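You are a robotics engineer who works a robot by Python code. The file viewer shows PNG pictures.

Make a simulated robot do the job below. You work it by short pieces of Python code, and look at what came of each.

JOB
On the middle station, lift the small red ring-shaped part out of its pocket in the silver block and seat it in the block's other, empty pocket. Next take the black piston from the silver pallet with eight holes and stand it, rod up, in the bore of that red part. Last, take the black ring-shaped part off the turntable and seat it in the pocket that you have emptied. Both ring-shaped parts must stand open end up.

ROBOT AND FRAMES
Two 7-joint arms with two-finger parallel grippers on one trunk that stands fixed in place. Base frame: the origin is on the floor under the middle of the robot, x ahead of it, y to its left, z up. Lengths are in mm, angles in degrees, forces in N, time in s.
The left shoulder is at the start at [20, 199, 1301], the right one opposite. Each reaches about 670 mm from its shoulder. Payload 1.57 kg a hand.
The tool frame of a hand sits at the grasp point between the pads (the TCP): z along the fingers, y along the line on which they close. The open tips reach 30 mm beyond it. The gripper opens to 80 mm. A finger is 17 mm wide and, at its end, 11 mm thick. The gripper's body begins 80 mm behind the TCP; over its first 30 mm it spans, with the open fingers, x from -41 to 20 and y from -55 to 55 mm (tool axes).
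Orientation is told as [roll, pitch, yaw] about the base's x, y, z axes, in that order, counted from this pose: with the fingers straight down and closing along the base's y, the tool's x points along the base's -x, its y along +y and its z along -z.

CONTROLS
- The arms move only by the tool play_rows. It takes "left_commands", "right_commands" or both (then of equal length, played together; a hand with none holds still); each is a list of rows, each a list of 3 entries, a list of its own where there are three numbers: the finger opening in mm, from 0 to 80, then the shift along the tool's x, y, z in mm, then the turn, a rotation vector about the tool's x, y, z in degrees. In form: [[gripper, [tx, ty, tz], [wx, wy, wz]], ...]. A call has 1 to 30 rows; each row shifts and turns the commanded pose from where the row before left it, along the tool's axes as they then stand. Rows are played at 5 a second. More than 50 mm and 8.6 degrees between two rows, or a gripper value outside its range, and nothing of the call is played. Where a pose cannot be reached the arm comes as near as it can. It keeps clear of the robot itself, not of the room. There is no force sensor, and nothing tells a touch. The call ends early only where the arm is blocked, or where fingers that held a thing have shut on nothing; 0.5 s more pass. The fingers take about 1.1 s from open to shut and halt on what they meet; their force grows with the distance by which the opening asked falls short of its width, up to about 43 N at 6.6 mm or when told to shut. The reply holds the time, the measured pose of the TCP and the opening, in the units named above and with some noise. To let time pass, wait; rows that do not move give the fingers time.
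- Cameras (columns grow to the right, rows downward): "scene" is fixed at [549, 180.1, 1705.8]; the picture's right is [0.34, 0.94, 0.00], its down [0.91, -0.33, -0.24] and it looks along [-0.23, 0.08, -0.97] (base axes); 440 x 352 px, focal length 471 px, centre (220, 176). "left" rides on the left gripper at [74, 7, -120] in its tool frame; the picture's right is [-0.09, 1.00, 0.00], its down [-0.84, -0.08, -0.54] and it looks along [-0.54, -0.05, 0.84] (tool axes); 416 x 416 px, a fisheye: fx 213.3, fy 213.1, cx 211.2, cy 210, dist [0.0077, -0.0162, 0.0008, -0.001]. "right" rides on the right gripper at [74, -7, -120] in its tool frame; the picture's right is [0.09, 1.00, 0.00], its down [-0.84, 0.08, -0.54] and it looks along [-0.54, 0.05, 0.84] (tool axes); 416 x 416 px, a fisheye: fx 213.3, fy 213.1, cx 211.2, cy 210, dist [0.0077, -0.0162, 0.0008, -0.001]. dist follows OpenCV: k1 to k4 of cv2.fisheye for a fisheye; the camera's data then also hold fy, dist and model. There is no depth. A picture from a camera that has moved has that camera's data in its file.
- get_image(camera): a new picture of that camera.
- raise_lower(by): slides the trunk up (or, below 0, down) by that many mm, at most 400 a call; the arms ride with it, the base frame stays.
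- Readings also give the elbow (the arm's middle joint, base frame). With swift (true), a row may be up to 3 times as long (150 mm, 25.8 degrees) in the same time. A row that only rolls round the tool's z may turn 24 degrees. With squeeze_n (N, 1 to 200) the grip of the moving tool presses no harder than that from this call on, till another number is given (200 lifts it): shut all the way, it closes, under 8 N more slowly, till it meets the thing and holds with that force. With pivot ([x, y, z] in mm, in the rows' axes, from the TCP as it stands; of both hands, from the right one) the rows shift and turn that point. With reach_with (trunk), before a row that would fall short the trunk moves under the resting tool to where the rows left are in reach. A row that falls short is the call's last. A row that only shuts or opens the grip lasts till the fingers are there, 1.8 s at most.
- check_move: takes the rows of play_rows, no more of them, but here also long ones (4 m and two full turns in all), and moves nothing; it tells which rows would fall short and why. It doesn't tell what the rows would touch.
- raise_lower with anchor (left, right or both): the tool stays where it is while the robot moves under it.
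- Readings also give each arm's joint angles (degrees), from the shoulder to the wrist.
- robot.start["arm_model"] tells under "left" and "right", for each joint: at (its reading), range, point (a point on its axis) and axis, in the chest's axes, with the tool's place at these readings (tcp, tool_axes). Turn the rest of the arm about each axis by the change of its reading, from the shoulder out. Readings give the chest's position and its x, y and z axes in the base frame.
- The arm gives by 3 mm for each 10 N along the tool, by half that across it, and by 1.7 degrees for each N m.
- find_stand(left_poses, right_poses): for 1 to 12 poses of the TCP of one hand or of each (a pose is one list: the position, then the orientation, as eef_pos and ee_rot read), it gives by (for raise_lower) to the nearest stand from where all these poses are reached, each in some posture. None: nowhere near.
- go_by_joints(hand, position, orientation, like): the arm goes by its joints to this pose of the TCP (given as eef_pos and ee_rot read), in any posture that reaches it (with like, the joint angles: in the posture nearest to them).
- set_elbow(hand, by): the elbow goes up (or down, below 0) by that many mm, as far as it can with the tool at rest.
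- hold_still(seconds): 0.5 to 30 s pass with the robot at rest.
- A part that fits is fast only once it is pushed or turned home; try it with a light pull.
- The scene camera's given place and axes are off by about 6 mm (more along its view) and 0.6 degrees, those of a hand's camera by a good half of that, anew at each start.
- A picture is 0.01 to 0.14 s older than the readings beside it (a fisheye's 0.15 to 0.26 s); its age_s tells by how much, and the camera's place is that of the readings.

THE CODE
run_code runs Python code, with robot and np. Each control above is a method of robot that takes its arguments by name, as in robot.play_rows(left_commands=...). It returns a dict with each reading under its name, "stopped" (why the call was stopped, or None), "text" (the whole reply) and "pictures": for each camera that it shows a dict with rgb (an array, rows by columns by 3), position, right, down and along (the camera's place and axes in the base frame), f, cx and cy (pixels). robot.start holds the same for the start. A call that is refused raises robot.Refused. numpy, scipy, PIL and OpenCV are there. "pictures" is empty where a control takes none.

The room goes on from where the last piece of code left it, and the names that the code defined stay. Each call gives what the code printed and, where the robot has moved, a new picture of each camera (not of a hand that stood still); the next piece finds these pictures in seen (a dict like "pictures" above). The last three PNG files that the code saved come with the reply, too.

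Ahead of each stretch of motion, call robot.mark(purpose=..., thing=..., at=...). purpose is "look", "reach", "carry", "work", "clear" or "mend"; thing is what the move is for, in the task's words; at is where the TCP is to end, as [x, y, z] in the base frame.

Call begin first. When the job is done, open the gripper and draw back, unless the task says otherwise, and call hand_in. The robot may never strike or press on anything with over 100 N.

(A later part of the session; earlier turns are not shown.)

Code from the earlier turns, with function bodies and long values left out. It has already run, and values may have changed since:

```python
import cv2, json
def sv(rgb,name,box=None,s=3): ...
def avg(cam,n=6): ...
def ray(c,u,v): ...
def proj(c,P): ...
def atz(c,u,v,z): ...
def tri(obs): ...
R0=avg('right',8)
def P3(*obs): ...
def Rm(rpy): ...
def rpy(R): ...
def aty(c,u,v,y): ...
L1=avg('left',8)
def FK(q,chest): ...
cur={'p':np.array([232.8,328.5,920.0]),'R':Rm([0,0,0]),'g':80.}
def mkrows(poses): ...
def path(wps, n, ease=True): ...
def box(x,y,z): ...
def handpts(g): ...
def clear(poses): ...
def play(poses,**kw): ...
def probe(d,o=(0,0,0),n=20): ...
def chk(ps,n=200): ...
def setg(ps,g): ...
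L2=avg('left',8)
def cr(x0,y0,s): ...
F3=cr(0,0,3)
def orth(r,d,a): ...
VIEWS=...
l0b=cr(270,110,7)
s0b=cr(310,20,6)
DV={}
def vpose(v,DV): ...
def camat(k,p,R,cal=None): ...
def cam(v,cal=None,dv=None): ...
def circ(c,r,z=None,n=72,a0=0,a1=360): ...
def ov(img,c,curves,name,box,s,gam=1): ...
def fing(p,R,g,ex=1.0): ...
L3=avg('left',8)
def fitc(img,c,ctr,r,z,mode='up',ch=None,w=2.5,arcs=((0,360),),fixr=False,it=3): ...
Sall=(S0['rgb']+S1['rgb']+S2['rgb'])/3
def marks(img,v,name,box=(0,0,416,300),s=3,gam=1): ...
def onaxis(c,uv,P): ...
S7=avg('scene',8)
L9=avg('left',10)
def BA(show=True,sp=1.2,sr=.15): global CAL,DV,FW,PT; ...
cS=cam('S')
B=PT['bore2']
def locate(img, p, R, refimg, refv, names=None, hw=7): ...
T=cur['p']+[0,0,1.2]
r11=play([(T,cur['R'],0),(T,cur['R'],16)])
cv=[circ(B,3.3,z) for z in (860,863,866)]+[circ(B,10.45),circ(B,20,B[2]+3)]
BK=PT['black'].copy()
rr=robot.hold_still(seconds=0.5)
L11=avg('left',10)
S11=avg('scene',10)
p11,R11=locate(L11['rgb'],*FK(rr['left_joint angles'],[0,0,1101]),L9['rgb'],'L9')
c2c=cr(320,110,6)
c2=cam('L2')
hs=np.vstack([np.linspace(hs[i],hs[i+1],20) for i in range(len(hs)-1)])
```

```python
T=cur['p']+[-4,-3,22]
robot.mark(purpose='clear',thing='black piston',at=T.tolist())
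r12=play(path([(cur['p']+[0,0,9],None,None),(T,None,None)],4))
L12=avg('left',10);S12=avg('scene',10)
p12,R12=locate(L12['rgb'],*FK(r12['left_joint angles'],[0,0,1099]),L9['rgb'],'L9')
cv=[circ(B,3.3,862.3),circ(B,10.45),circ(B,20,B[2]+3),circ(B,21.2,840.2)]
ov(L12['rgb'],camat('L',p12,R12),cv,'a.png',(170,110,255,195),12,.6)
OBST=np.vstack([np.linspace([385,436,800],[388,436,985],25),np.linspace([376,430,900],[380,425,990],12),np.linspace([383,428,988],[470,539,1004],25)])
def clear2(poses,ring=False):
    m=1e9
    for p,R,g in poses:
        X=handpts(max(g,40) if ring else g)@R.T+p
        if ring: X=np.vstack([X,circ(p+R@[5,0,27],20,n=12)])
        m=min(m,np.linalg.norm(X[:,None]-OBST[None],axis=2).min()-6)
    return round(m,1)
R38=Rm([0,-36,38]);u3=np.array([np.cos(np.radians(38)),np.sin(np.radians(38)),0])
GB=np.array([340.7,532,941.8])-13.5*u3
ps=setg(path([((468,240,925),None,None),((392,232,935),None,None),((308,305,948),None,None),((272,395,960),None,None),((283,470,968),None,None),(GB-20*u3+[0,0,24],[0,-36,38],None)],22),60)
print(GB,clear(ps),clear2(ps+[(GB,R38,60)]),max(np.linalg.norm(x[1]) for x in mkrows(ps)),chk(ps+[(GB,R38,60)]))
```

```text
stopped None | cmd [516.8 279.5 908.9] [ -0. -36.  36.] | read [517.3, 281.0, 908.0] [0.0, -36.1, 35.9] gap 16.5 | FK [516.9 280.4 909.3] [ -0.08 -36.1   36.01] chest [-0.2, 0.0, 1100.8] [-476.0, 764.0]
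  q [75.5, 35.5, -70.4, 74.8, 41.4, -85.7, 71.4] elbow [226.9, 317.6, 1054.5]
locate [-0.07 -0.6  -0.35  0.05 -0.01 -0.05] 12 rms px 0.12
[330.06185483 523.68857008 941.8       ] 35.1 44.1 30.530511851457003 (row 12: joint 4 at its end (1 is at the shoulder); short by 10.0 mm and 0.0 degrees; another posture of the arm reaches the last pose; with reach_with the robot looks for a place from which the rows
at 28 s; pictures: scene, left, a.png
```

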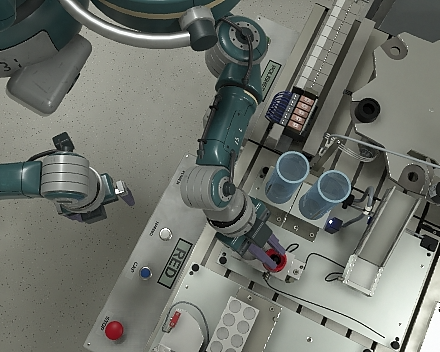

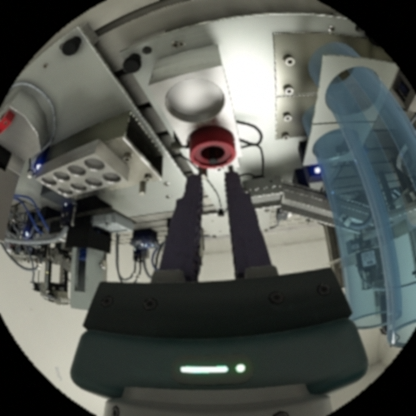

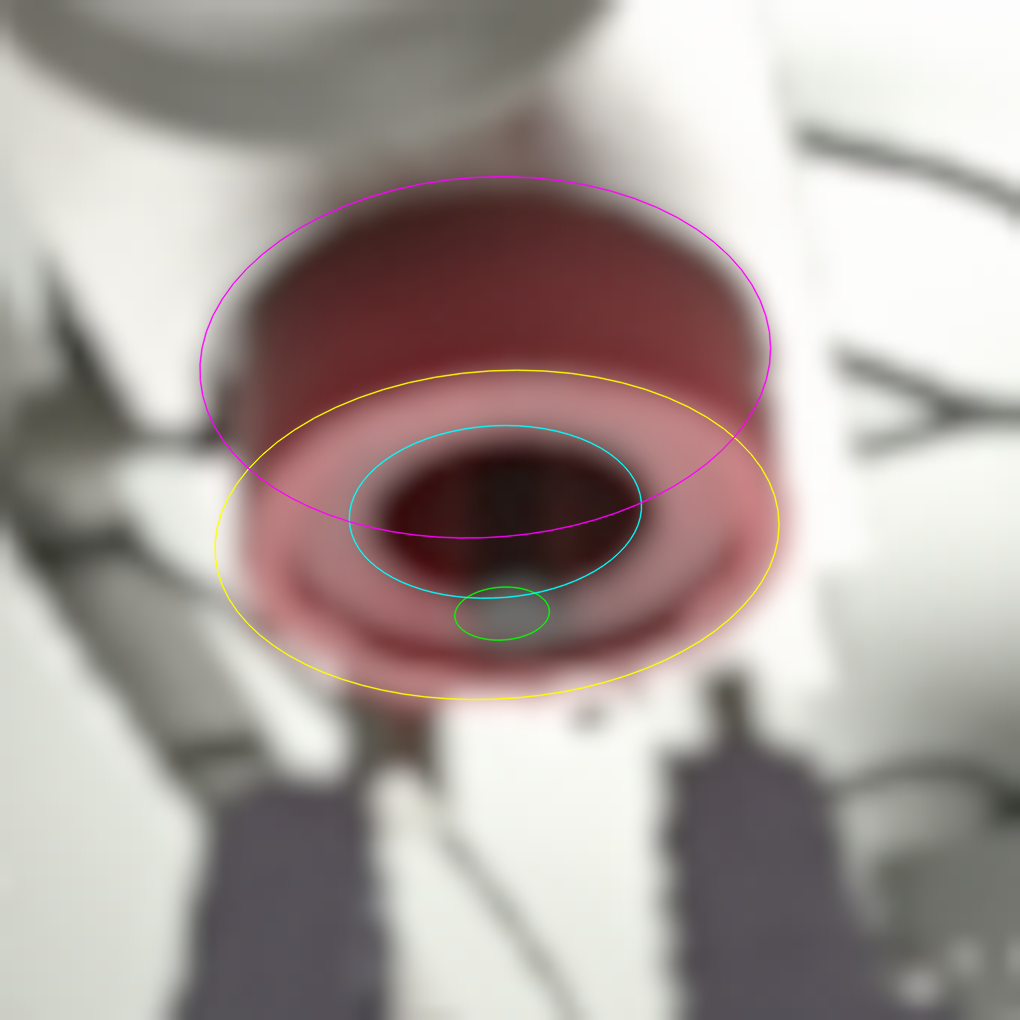

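```python
for th,z1,z2 in [(30,935,950),(26,930,945),(22,925,940)]:
    ps=setg(path([((468,240,920),None,None),((394,234,925),[0,-(th+36)/2,36],None),((312,305,z1),[0,-th,36],None),((278,395,z2),[0,-(th+36)/2,37],None),((286,466,966),[0,-36,38],None),(GB-20*u3+[0,0,24],[0,-36,38],None)],22),60)
    print(th,clear(ps),clear2(ps+[(GB,R38,60)]),max(np.linalg.norm(x[1]) for x in mkrows(ps)),chk(ps+[(GB,R38,60)]))
print([ (q+R@[7.65,0,30]).round(0).tolist() for q,R,g in ps])
print('valve top',tri([(cS,*F3(903,337)),(cam('R0'),*F3(1188,420)),(cam('L0'),*F3(813,445))]))
print('blue hoses',tri([(cS,*F3(835,315)),(cam('R0'),*F3(1158,362)),(cam('L0'),*F3(762,398))]))
print('duct',tri([(cS,*F3(1123,65)),(cam('L0'),*F3(1090,262))]),tri([(cS,*F3(912,450)),(cam('L2'),*c2c(325,268))]))
```

```text
30 34.0 39.3 30.160764444448233 every row is in reach
26 34.2 39.3 30.273818337044066 every row is in reach
22 34.3 39.4 30.415257747834776 every row is in reach
[[518.0, 277.0, 883.0], [508.0, 265.0, 885.0], [495.0, 254.0, 888.0], [479.0, 247.0, 891.0], [459.0, 244.0, 893.0], [434.0, 241.0, 894.0], [408.0, 239.0, 895.0], [385.0, 241.0, 895.0], [361.0, 255.0, 895.0], [339.0, 276.0, 895.0], [321.0, 300.0, 894.0], [307.0, 322.0, 895.0], [296.0, 348.0, 899.0], [287.0, 374.0, 904.0], [284.0, 399.0, 910.0], [286.0, 423.0, 919.0], [289.0, 445.0, 930.0], [293.0, 466.0, 936.0], [298.0, 483.0, 937.0], [306.0, 497.0, 937.0], [315.0, 509.0, 937.0], [323.0, 518.0, 937.0]]
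valve top (array([284. , 439.3, 847.8]), [0.6, 0.7, 0.8])
blue hoses (array([252.1, 407.3, 832.1]), [1.4, 1.4, 2.1])
duct (array([143.5, 661. , 833.2]), [0.8, 0.8]) (array([363.1, 416.3, 842.5]), [7.2, 7.2])
at 28 s; pictures: scene
```

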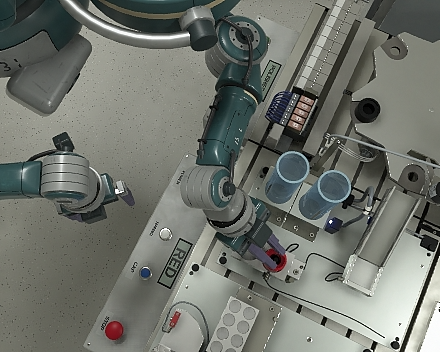

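```python
th,z1,z2=29,935,951
ps=setg(path([((468,240,920),None,None),((394,234,925),[0,-(th+36)/2,36],None),((312,305,z1),[0,-th,36],None),((278,395,z2),[0,-(th+36)/2,37],None),((286,466,966),[0,-36,38],None),(GB-20*u3+[0,0,24],[0,-36,38],None)],22),60)
t=chk(ps+[(GB,R38,60)]);print(t);assert 'every row' in t
robot.mark(purpose='reach',thing='black ring-shaped part',at=GB.tolist())
r13=play(ps+[ps[-1]])
L13=avg('left',10);S13=avg('scene',10)
VIEWS['L13']=('L',)+FK(r13['left_joint angles'],[0,0,1100])
BK=np.array([340.8,531.8,922.7])
cv=[circ(BK,10.45),circ(BK,20,BK[2]+3),circ(BK,20,BK[2]-19)]
ov(L13['rgb'],cam('L13'),cv,'a.png',(150,110,280,220),9,.6)
sv(L13['rgb'],'b.png',s=3)
ov(S13['rgb'],cS,cv+fing(*vpose('L13',DV),60),'c.png',(310,55,410,155),10,.7)
print('pocket1 scene',fitc(S13['rgb'],cS,(497.4,256.5),21,839.2,'dark'),fitc(S7['rgb'],cS,(497.4,256.5),21,839.2,'dark'))
```

```text
every row is in reach
stopped None | cmd [314.3 511.4 965.8] [ -0. -36.  38.] | read [313.5, 510.6, 965.7] [0.0, -35.9, 38.0] gap 59.8 | FK [313.2 510.3 965.6] [-2.000e-02 -3.586e+01  3.790e+01] chest [0.5, 0.5, 1101.2] [-476.0, 764.0]
  q [72.2, 103.0, -67.5, 109.5, 68.9, -68.8, 49.6] elbow [-7.5, 434.9, 1120.0]
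pocket1 scene (array([497.32, 256.74, 839.2 ]), np.float64(20.87), 0.2, 72) (array([497.05, 256.76, 839.2 ]), np.float64(20.67), 0.34, 67)
at 33 s; pictures: scene, left, a.png, b.png, c.png
```

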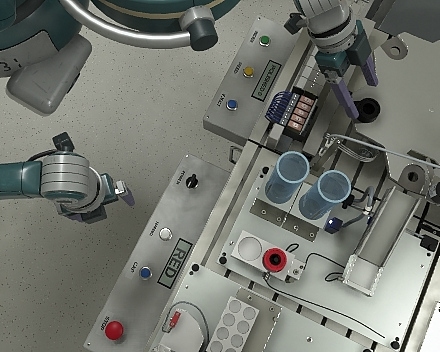

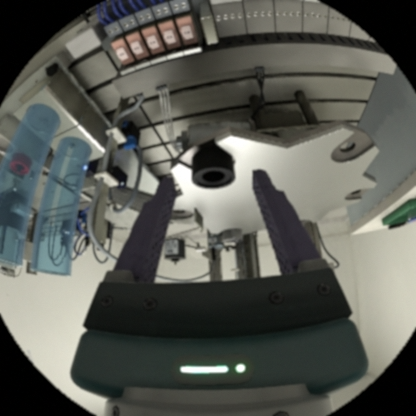

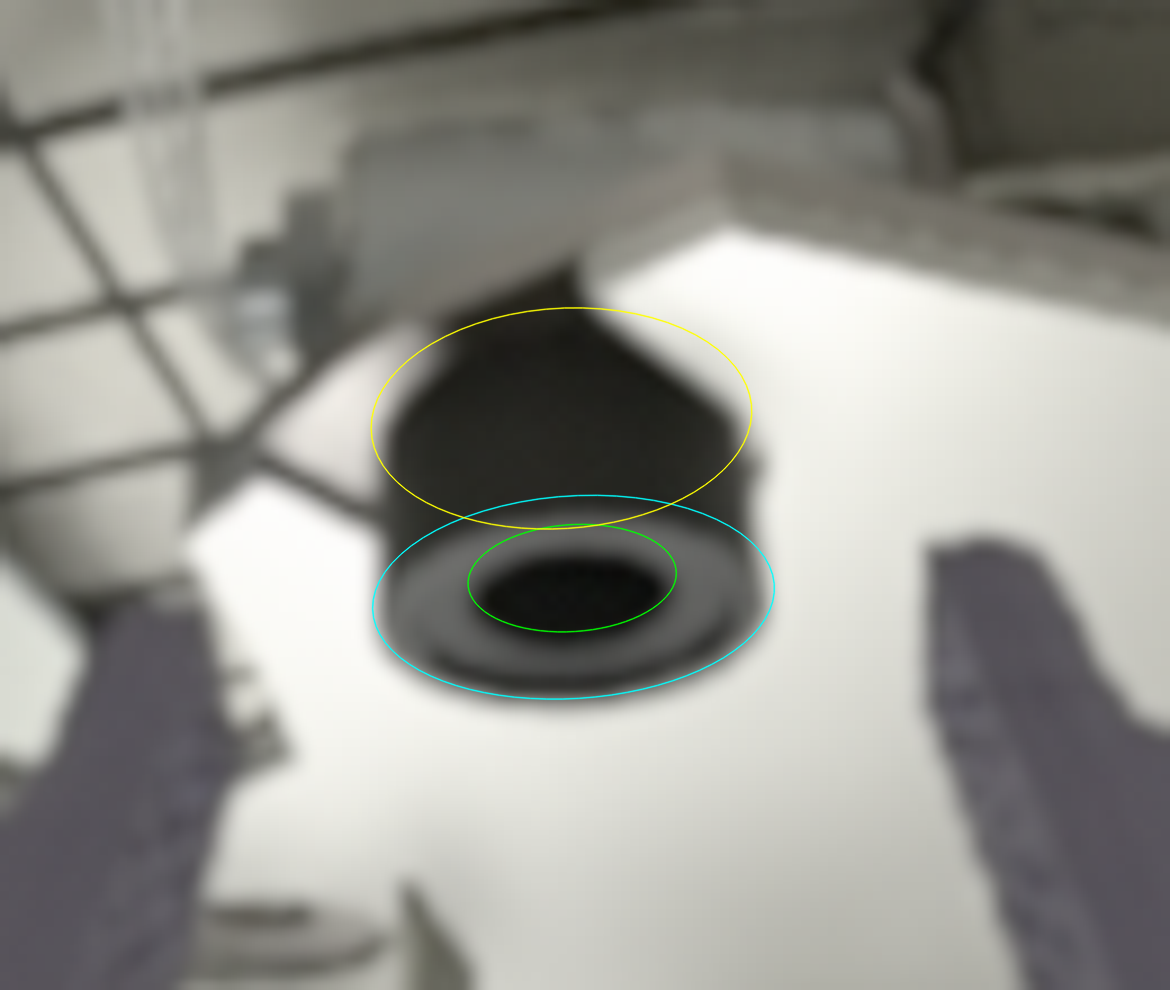

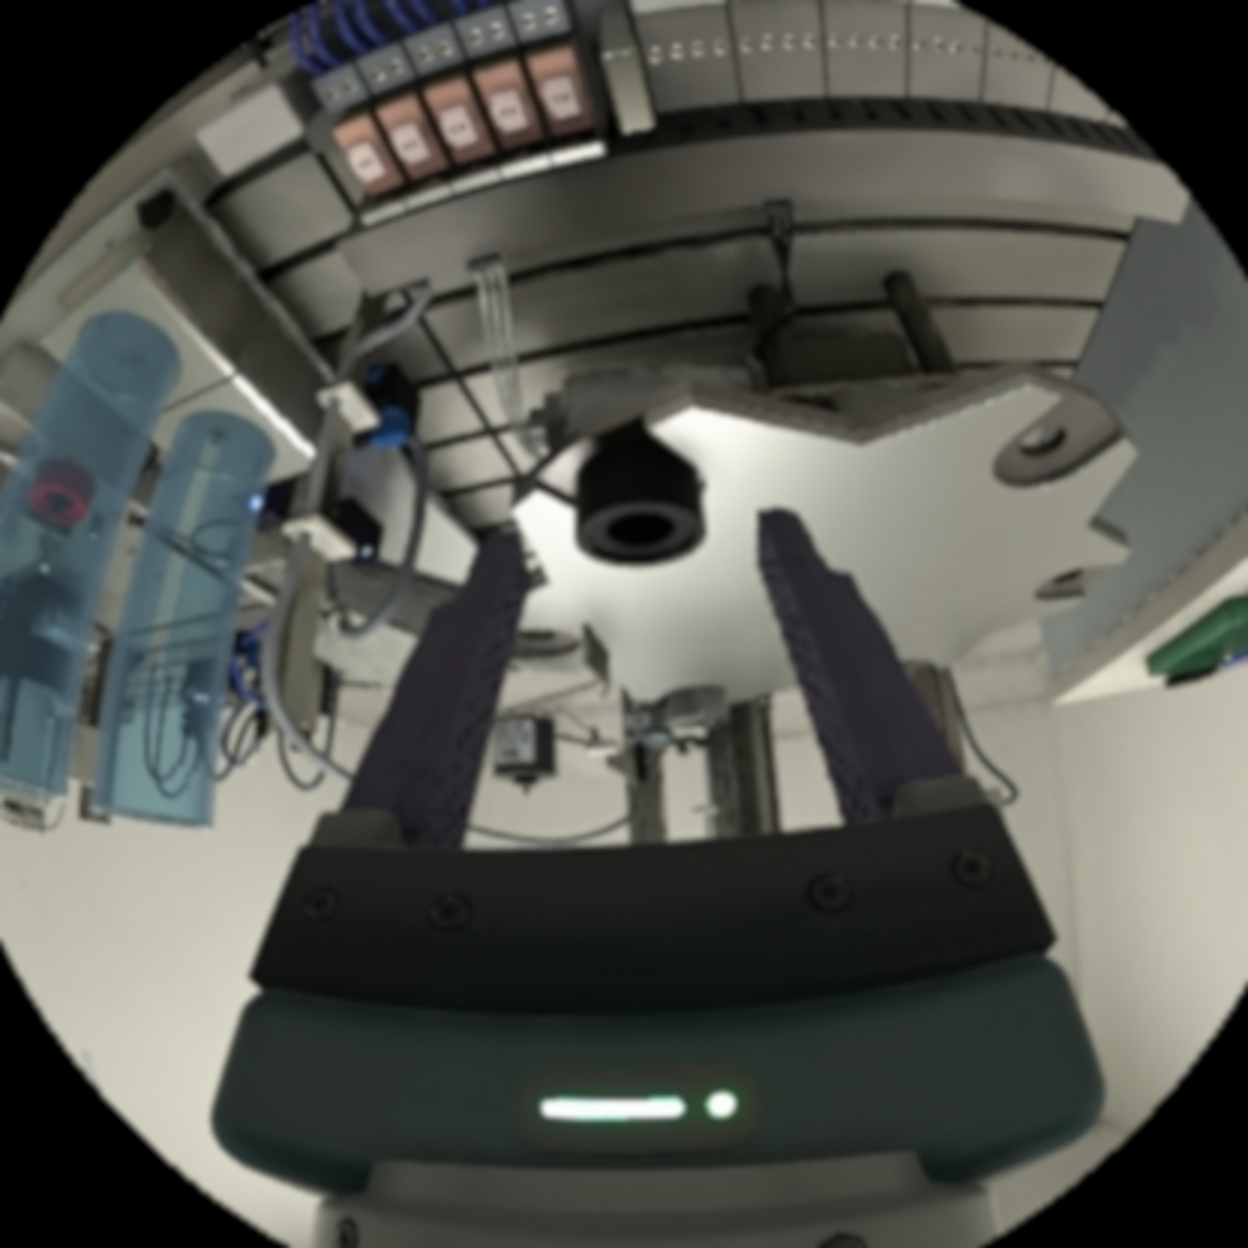

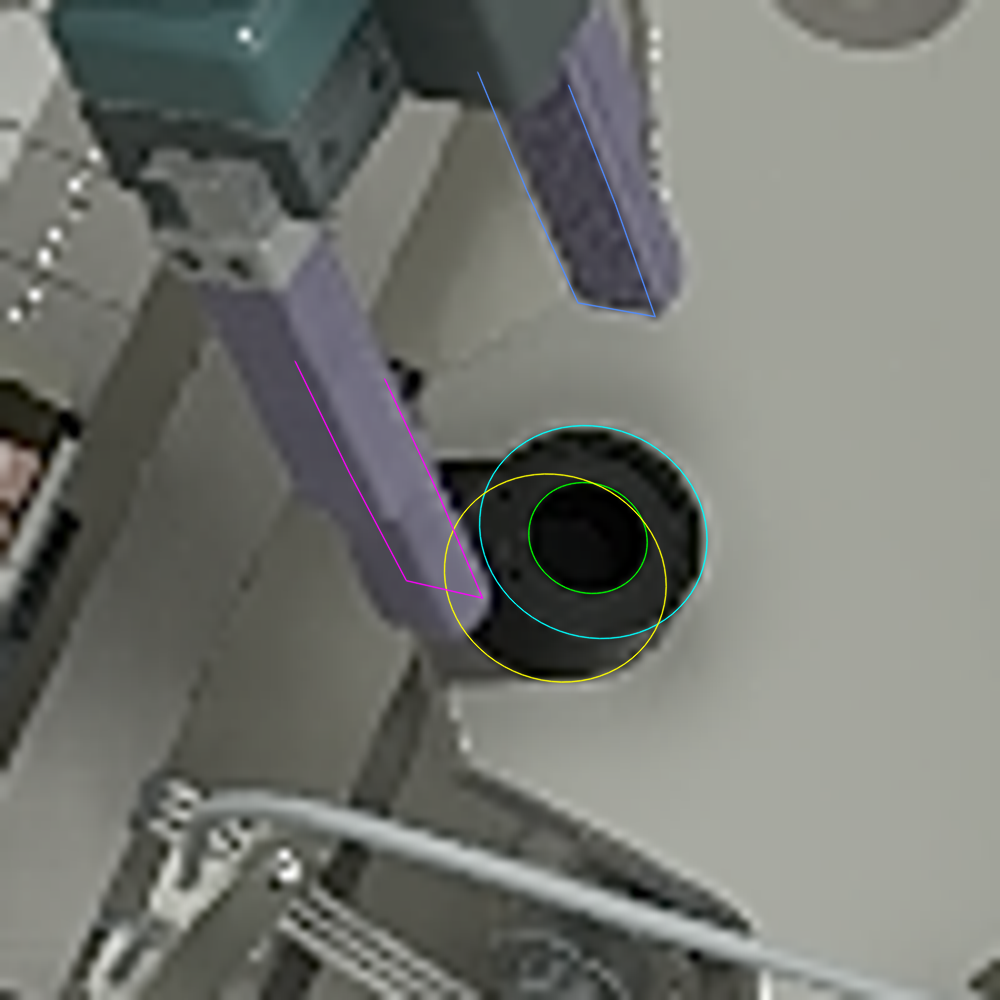

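```python
a13=cr(150,110,9);c13=cam('L13')
t1=tri([(cS,*proj(cS,BK)),(c13,*a13(571,595))]);print('bore',t1)
t2=tri([(cS,*proj(cS,BK+[0,0,3])),(c13,*a13(573,610))]);print('top',t2)
print('table',tri([(cS,*s0b(257,443)),(c13,*a13(727,228))]),tri([(cS,*s0b(398,345)),(c13,*F3(862,445))]),tri([(cS,*s0b(272,622)),(c13,*a13(255,478))]),tri([(cS,*s0b(511,186)),(c13,*F3(1044,440))]))
p13,R13=vpose('L13',DV);print('in tool',R13.T@(t2[0]-p13),p13)
print(fitc(L13['rgb'],c13,t2[0],19.5,t2[0][2],'up',arcs=((-55,135),),w=4))
```

```text
bore (array([341.1, 531.4, 924.2]), [0.3, 0.3])
top (array([340.9, 531.7, 926.1]), [0.0, 0.0])
table (array([301.2, 522.1, 909.9]), [0.2, 0.2]) (array([286. , 574.8, 910.4]), [0.0, 0.0]) (array([355.6, 503.5, 910.3]), [0.0, 0.0]) (array([246.1, 632.8, 904.7]), [0.3, 0.3])
in tool [-5.87694348 -0.12184169 51.70272303] [313.1548716  510.2815333  964.56013501]
(array([341.99, 532.41, 926.1 ]), np.float64(19.73), 0.24, 38)
at 33 s; pictures: none, as the robot has not moved
```

```python
GB=np.array([331.0,524.0,942.9])
robot.mark(purpose='reach',thing='black ring-shaped part',at=GB.tolist())
ps=path([(GB,None,None)],5)
r14=play(ps+[(GB,R38,0)],squeeze_n=20)
L14=avg('left',10);S14=avg('scene',10)
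VIEWS['L14']=('L',)+FK(r14['left_joint angles'],[0,0,1100]);c14=cam('L14')
BK=np.array([341.1,531.7,923.6])
print('scene',fitc(S14['rgb'],cS,BK,10.45,BK[2],'up',w=2),'before',fitc(Sall,cS,BK,10.45,BK[2],'up',w=2))
print('hand',fitc(L14['rgb'],c14,BK,10.3,BK[2],'up',w=3))
cv=[circ(BK,10.45),circ(BK,20,BK[2]+3),circ(BK,20,BK[2]-19)]
ov(L14['rgb'],c14,cv,'a.png',(160,130,270,230),10,.5)
ov(S14['rgb'],cS,cv+fing(*vpose('L14',DV),39),'c.png',(330,70,400,140),13,.6)
```

```text
stopped None | cmd [331.  524.  942.9] [ -0. -36.  38.] | read [331.8, 522.6, 943.0] [0.0, -36.0, 37.8] gap 39.2 | FK [331.3 523.4 943.1] [ 3.000e-02 -3.608e+01  3.790e+01] chest [0.5, 0.5, 1101.2] [-476.0, 764.0]
  q [69.9, 98.8, -70.0, 102.9, 66.6, -63.8, 48.9] elbow [12.2, 437.7, 1110.7]
scene (array([341.26, 531.8 , 923.6 ]), np.float64(10.35), 0.62, 72) before (array([341.09, 531.29, 923.6 ]), np.float64(10.48), 0.23, 72)
hand (array([340.65, 531.  , 923.6 ]), np.float64(9.85), 0.29, 72)
at 36 s; pictures: scene, left, a.png, c.png
```

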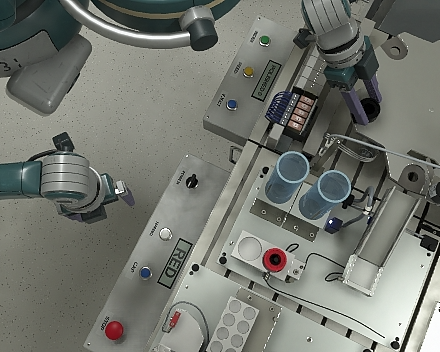

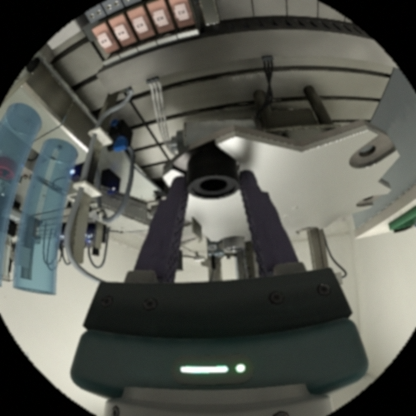

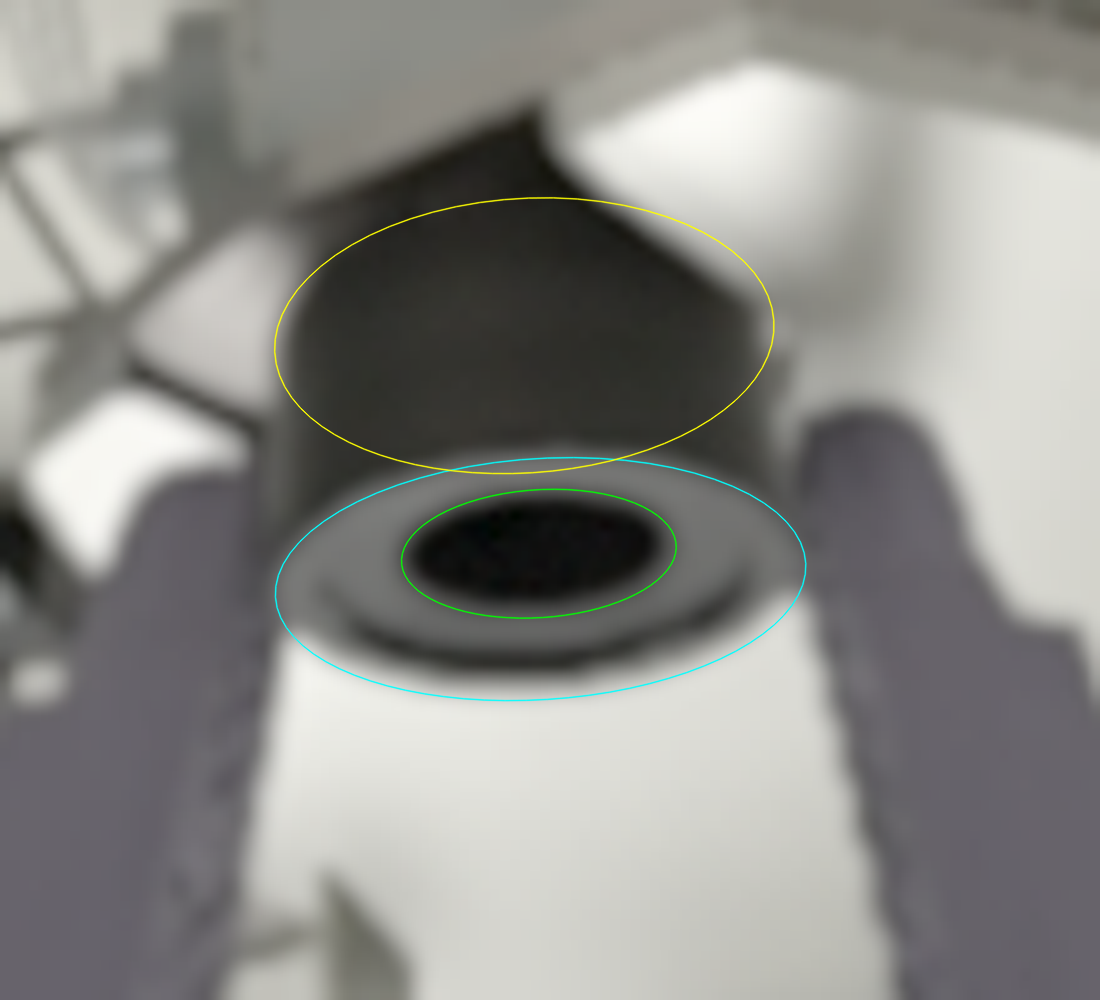

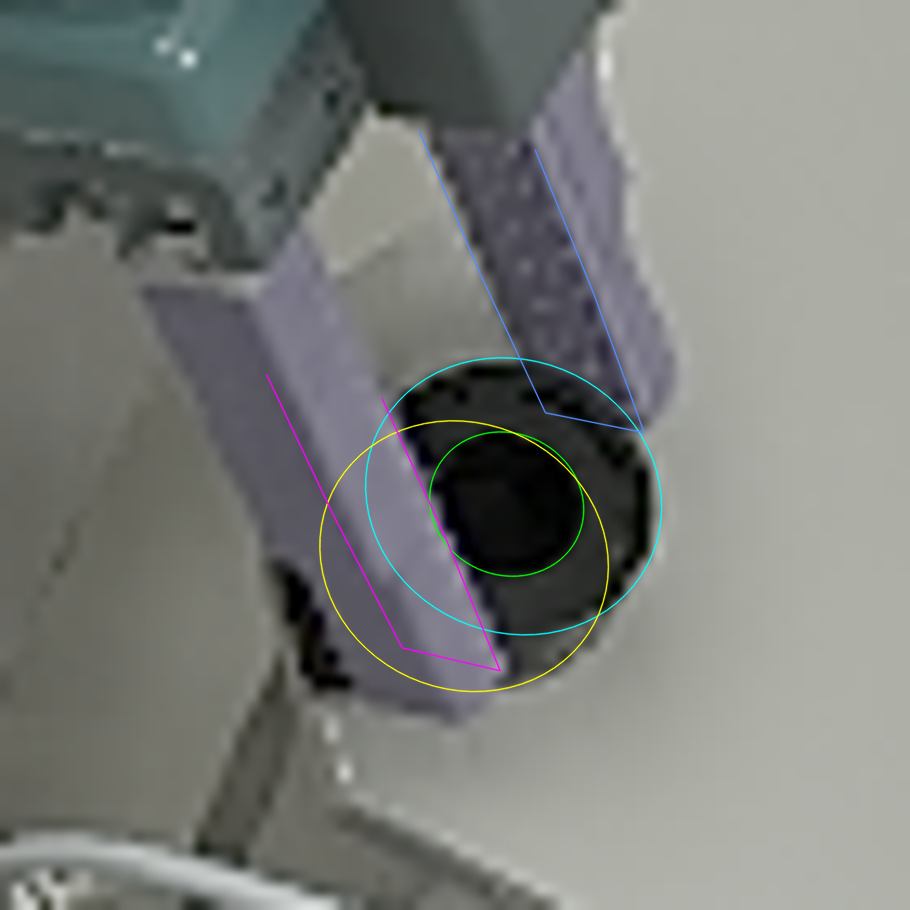

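```python
K1=np.array([497.3,256.7,840.2]);PB=np.array([487.2,249.2,873.5])
p=cur['p'].copy()
for th,z1,z2 in [(29,935,951),(30,928,948),(31,922,944)]:
    ps=path([(p+[0,0,12],None,None),(p-14*u3+[0,0,24],None,None),((286,466,965),None,None),((278,395,z2),[0,-(th+36)/2,38],None),((312,305,z1),[0,-th,38],None),((392,232,920),[0,-(th+36)/2,38],None),((462,236,908),[0,-36,38],None),(PB+[0,0,20],None,None),(PB+[0,0,10],None,None)],28)
    t=chk(ps+[(PB,R38,0)]);print(th,t,clear(setg(ps,40)),clear2(ps,True),max(np.linalg.norm(x[1]) for x in mkrows(ps)))
    if 'every row' in t: break
assert 'every row' in t
robot.mark(purpose='carry',thing='black ring-shaped part',at=PB.tolist())
r15=play(ps+[ps[-1]])
L15=avg('left',10);S15=avg('scene',10)
p15,R15=locate(L15['rgb'],*FK(r15['left_joint angles'],[0,0,1100]),L3['rgb'],'L3',names=['scr1','scr2','scr3','knobA','holeA','blkL','blkR','knobB','knobC','palC','lcd1','lcd2'])
print(p15,rpy(R15),cv2.phaseCorrelate(L14['rgb'][176:196,195:232,0],L15['rgb'][176:196,195:232,0]))
zb=p15[2]-19.3
bs=fitc(S15['rgb'],cS,K1,10.45,zb,'up',w=2);print('scene',bs)
c15=camat('L',p15,R15);bh=fitc(L15['rgb'],c15,K1,10.3,zb,'up',w=3);print('hand',bh)
cv=[circ(K1,10.45,zb),circ(K1,20,zb+3),circ(K1,20,zb-19.3),circ(K1,21.2)]
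ov(L15['rgb'],c15,cv,'a.png',(160,115,270,225),10,.5)
ov(S15['rgb'],cS,cv[:2]+fing(p15,R15,39),'c.png',(220,215,290,285),13,.6)
```

```text
29 every row is in reach 42.5 47.2 24.323575605395828
stopped None | cmd [487.2 249.2 883.5] [ -0. -36.  38.] | read [487.1, 247.4, 882.7] [0.0, -35.9, 38.1] gap 39.3 | FK [486.8 248.8 884.7] [ -0.21 -35.89  38.21] chest [0.8, 0.2, 1098.8] [-476.0, 764.0]
  q [76.4, 36.5, -80.1, 85.6, 43.2, -88.3, 86.5] elbow [224.5, 320.4, 1055.7]
locate [ 0.11  0.04  1.5   0.16  0.07 -0.12] 9 rms px 0.51
[486.90239037 248.8700795  885.18495751] [-8.28400605e-03 -3.59330556e+01  3.79710206e+01] ((-0.15835069926426826, -0.11978479156686994), 1.0519829699531025)
scene (array([496.04, 256.36, 865.88]), np.float64(10.5), 0.39, 72)
hand (array([497.37, 257.28, 865.88]), np.float64(9.98), 0.3, 72)
at 42 s; pictures: scene, left, a.png, c.png
```

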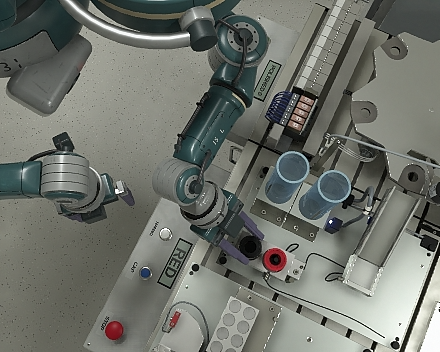

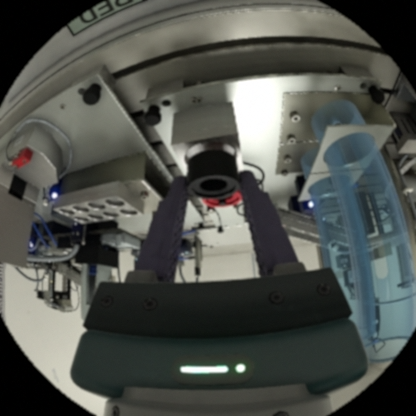

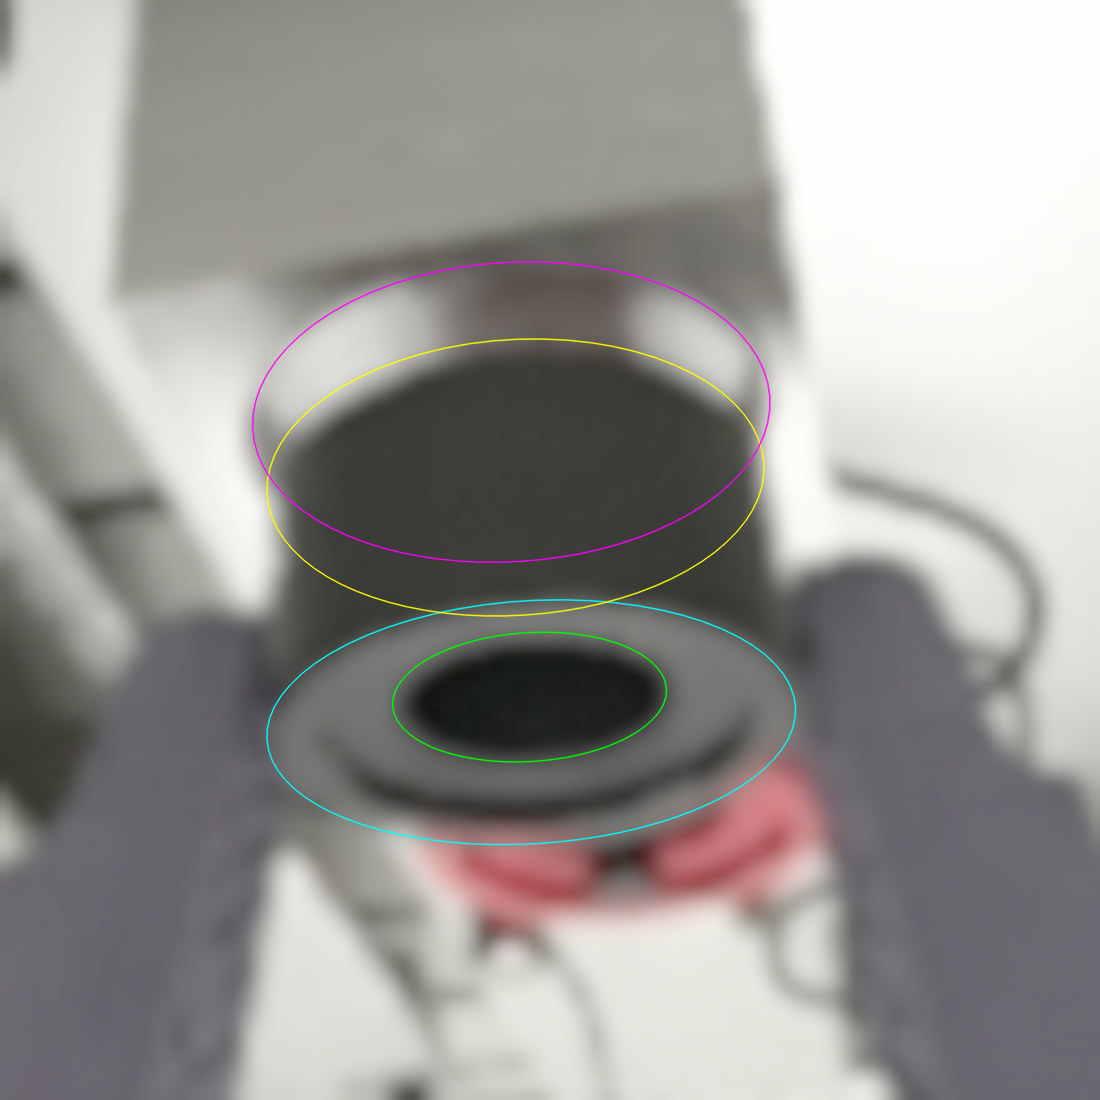

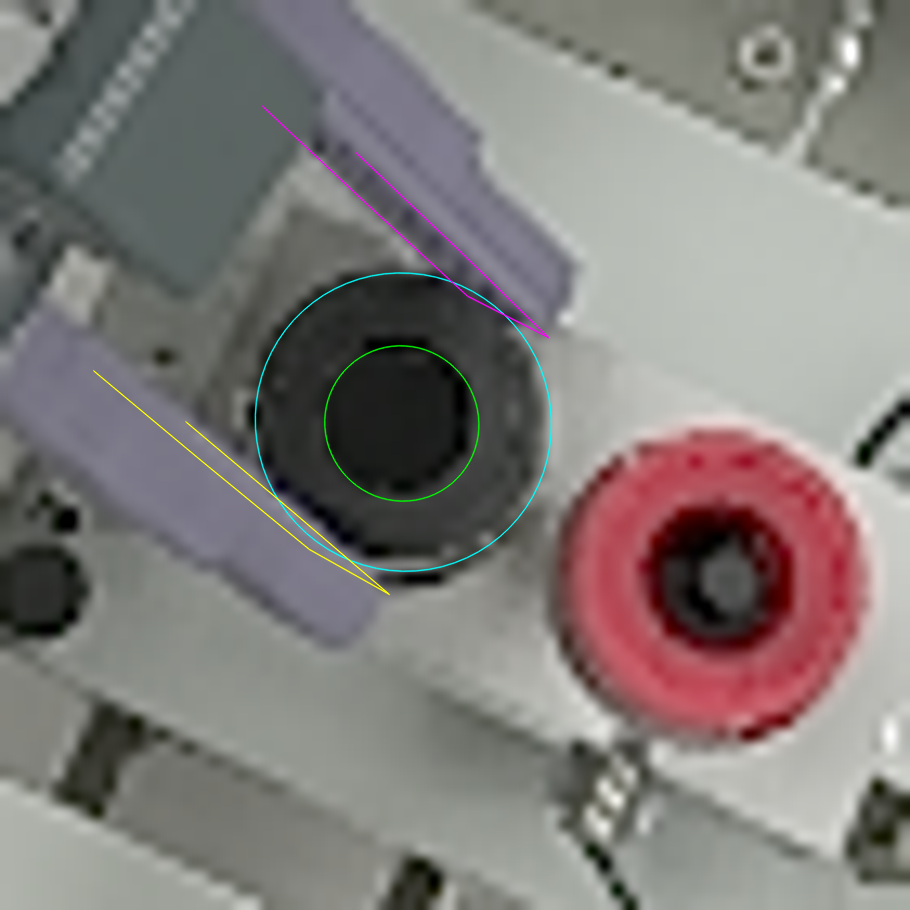

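```python
p=cur['p'].copy();T=p+[0.9,0.2,-11.5]
ps=path([(p+[0.9,0.2,-3],None,None),(T,None,None)],5)
robot.mark(purpose='carry',thing='black ring-shaped part',at=T.tolist())
r16=play(ps+[ps[-1]])
L16=avg('left',10);S16=avg('scene',10)
NM=['scr1','scr2','scr3','knobA','holeA','blkL','blkR','knobB','knobC','palC','lcd1','lcd2']
p16,R16=locate(L16['rgb'],*FK(r16['left_joint angles'],[0,0,1100]),L3['rgb'],'L3',names=NM)
print(p16,rpy(R16),cv2.phaseCorrelate(L14['rgb'][176:194,195:232,1],L16['rgb'][176:194,195:232,1]))
zb=854.2
print('scene',fitc(S16['rgb'],cS,K1,10.45,zb,'up',w=2))
c16=camat('L',p16,R16);print('hand',fitc(L16['rgb'],c16,K1,10.3,zb,'up',w=3))
cv=[circ(K1,10.45,zb),circ(K1,20,zb+3),circ(K1,21.2)]
ov(L16['rgb'],c16,cv,'a.png',(160,115,270,225),10,.5)
ov(S16['rgb'],cS,cv[:2],'c.png',(220,215,290,285),13,.6)
```

```text
stopped None | cmd [488.1 249.4 872. ] [ -0. -36.  38.] | read [487.6, 249.7, 872.1] [0.0, -35.9, 38.1] gap 39.3 | FK [487.7 249.8 873. ] [ -0.12 -35.82  38.09] chest [0.8, 0.2, 1098.8] [-476.0, 764.0]
  q [75.0, 36.2, -80.5, 84.5, 42.2, -86.7, 86.7] elbow [220.0, 316.7, 1051.3]
locate [ 0.16 -0.38 -0.45  0.03 -0.09 -0.03] 9 rms px 0.69
[487.82779756 249.390381   871.56314406] [ -0.15903841 -35.91233604  38.08468855] ((0.08208594077900244, -0.06011240535035611), 0.9566019641823488)
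scene (array([497.15, 257.3 , 854.2 ]), np.float64(10.69), 0.29, 72)
hand (array([495.34, 255.65, 854.2 ]), np.float64(9.72), 0.31, 72)
at 43 s; pictures: scene, left, a.png, c.png
```

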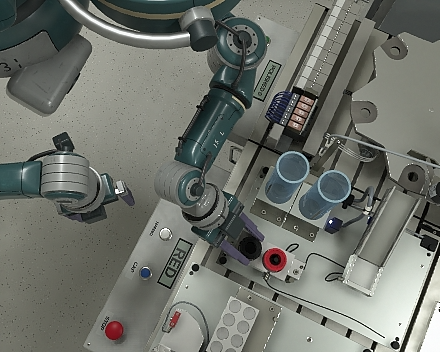

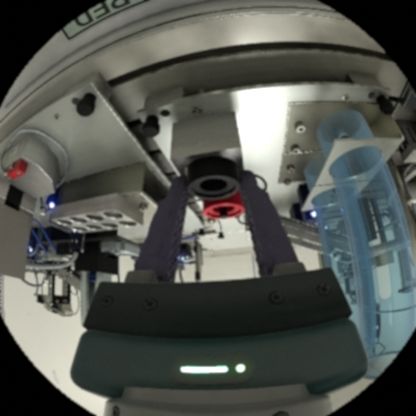

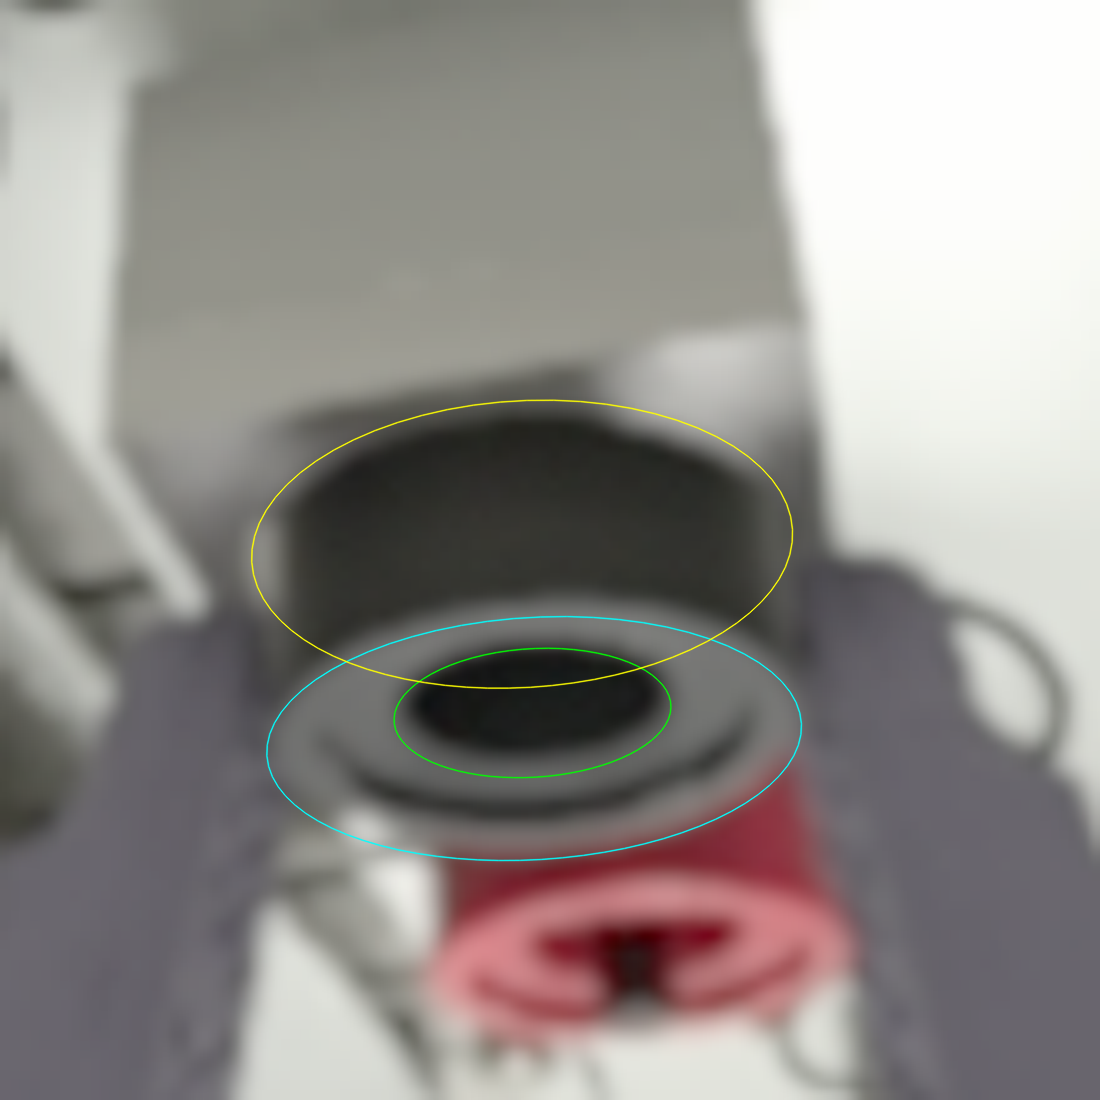

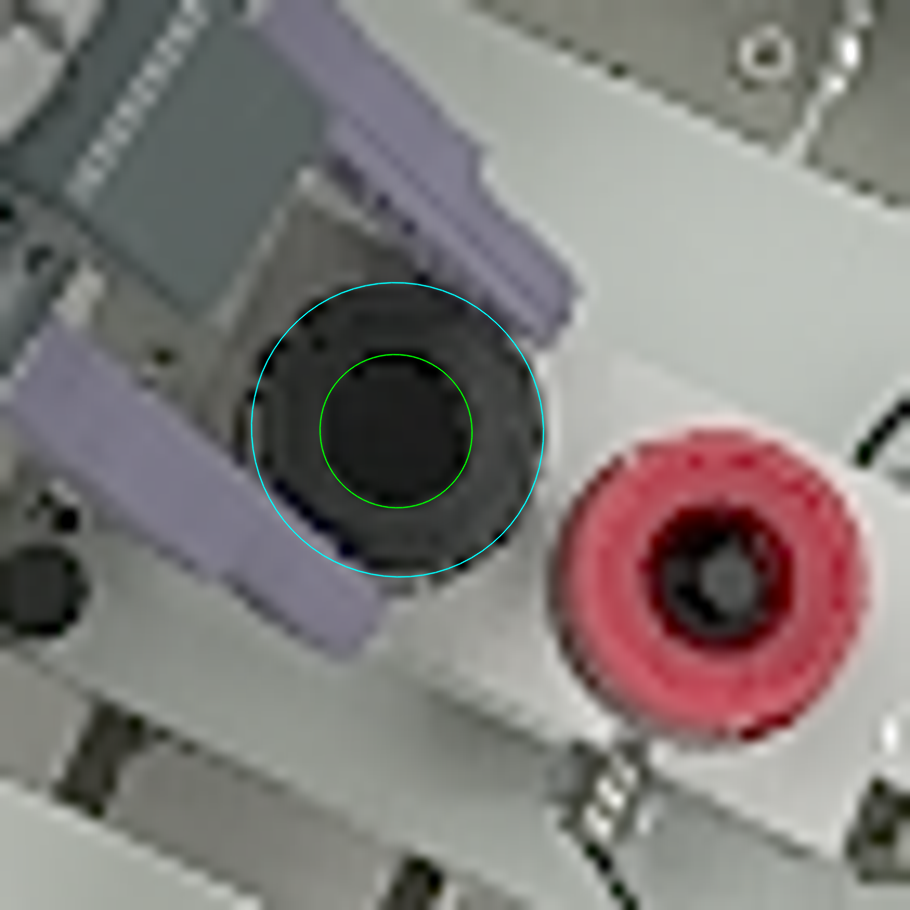

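```python
p=cur['p'].copy();T=p-60*u3+[0,0,75]
ps=path([(p-6*u3+[0,0,20],None,None),(T,None,None)],8)
ps=[(q,R,56 if i<3 else 80) for i,(q,R,g) in enumerate(ps)]
t=chk(ps);print(t,clear(ps));assert 'every row' in t
robot.mark(purpose='clear',thing='black ring-shaped part',at=T.tolist())
r17=play([(p,cur['R'],56)]+ps)
rr=robot.hold_still(seconds=0.5)
L17=avg('left',10);S17=avg('scene',10)
p17,R17=locate(L17['rgb'],*FK(rr['left_joint angles'],[0,0,1100]),L2['rgb'],'L2',names=NM)
c17=camat('L',p17,R17);cv=[]
for nm,K,ch in (('black',K1,None),('red',B,[1,0,0])):
    a=fitc(S17['rgb'],cS,K,10.45,854,'up',ch=ch,w=2);b=fitc(L17['rgb'],c17,K,10.3,854,'up',ch=ch,w=3)
    X=tri([(cS,*proj(cS,a[0])),(c17,*proj(c17,b[0]))]);print(nm,a,b,X)
    cv+=[circ(a[0],20,857)]
cv.append(circ(a[0],3.3,862.3))
ov(L17['rgb'],c17,cv,'a.png',(175,120,250,190),14,.55)
sv(255*(S17['rgb']/255)**.65,'b.png',(225,220,305,290),12)
sv(S17['rgb'],'c.png',s=3)
```

```text
every row is in reach 41.4
stopped None | cmd [440.8 212.5 947. ] [ -0. -36.  38.] | read [441.7, 212.1, 946.1] [-0.1, -36.1, 38.1] gap 80.1 | FK [441.  213.5 946.9] [ -0.2  -35.95  38.14] chest [0.8, 0.2, 1098.8] [-476.0, 764.0]
  q [81.4, 36.8, -75.0, 102.3, 48.6, -105.9, 93.4] elbow [224.6, 322.3, 1076.1]
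locate [ 0.75  0.86 -0.57 -0.02 -0.01  0.01] 11 rms px 0.49
black (array([496.95, 256.84, 854.  ]), np.float64(10.66), 0.28, 72) (array([495.18, 255.51, 854.  ]), np.float64(9.61), 0.31, 72) (array([496.9, 256.9, 852.4]), [0.1, 0.1])
red (array([530.67, 291.52, 854.  ]), np.float64(10.36), 0.19, 72) (array([532.09, 292.17, 854.  ]), np.float64(9.42), 0.64, 72) (array([530.8, 291.3, 855. ]), [0.1, 0.1])
at 47 s; pictures: scene, left, a.png, b.png, c.png
```

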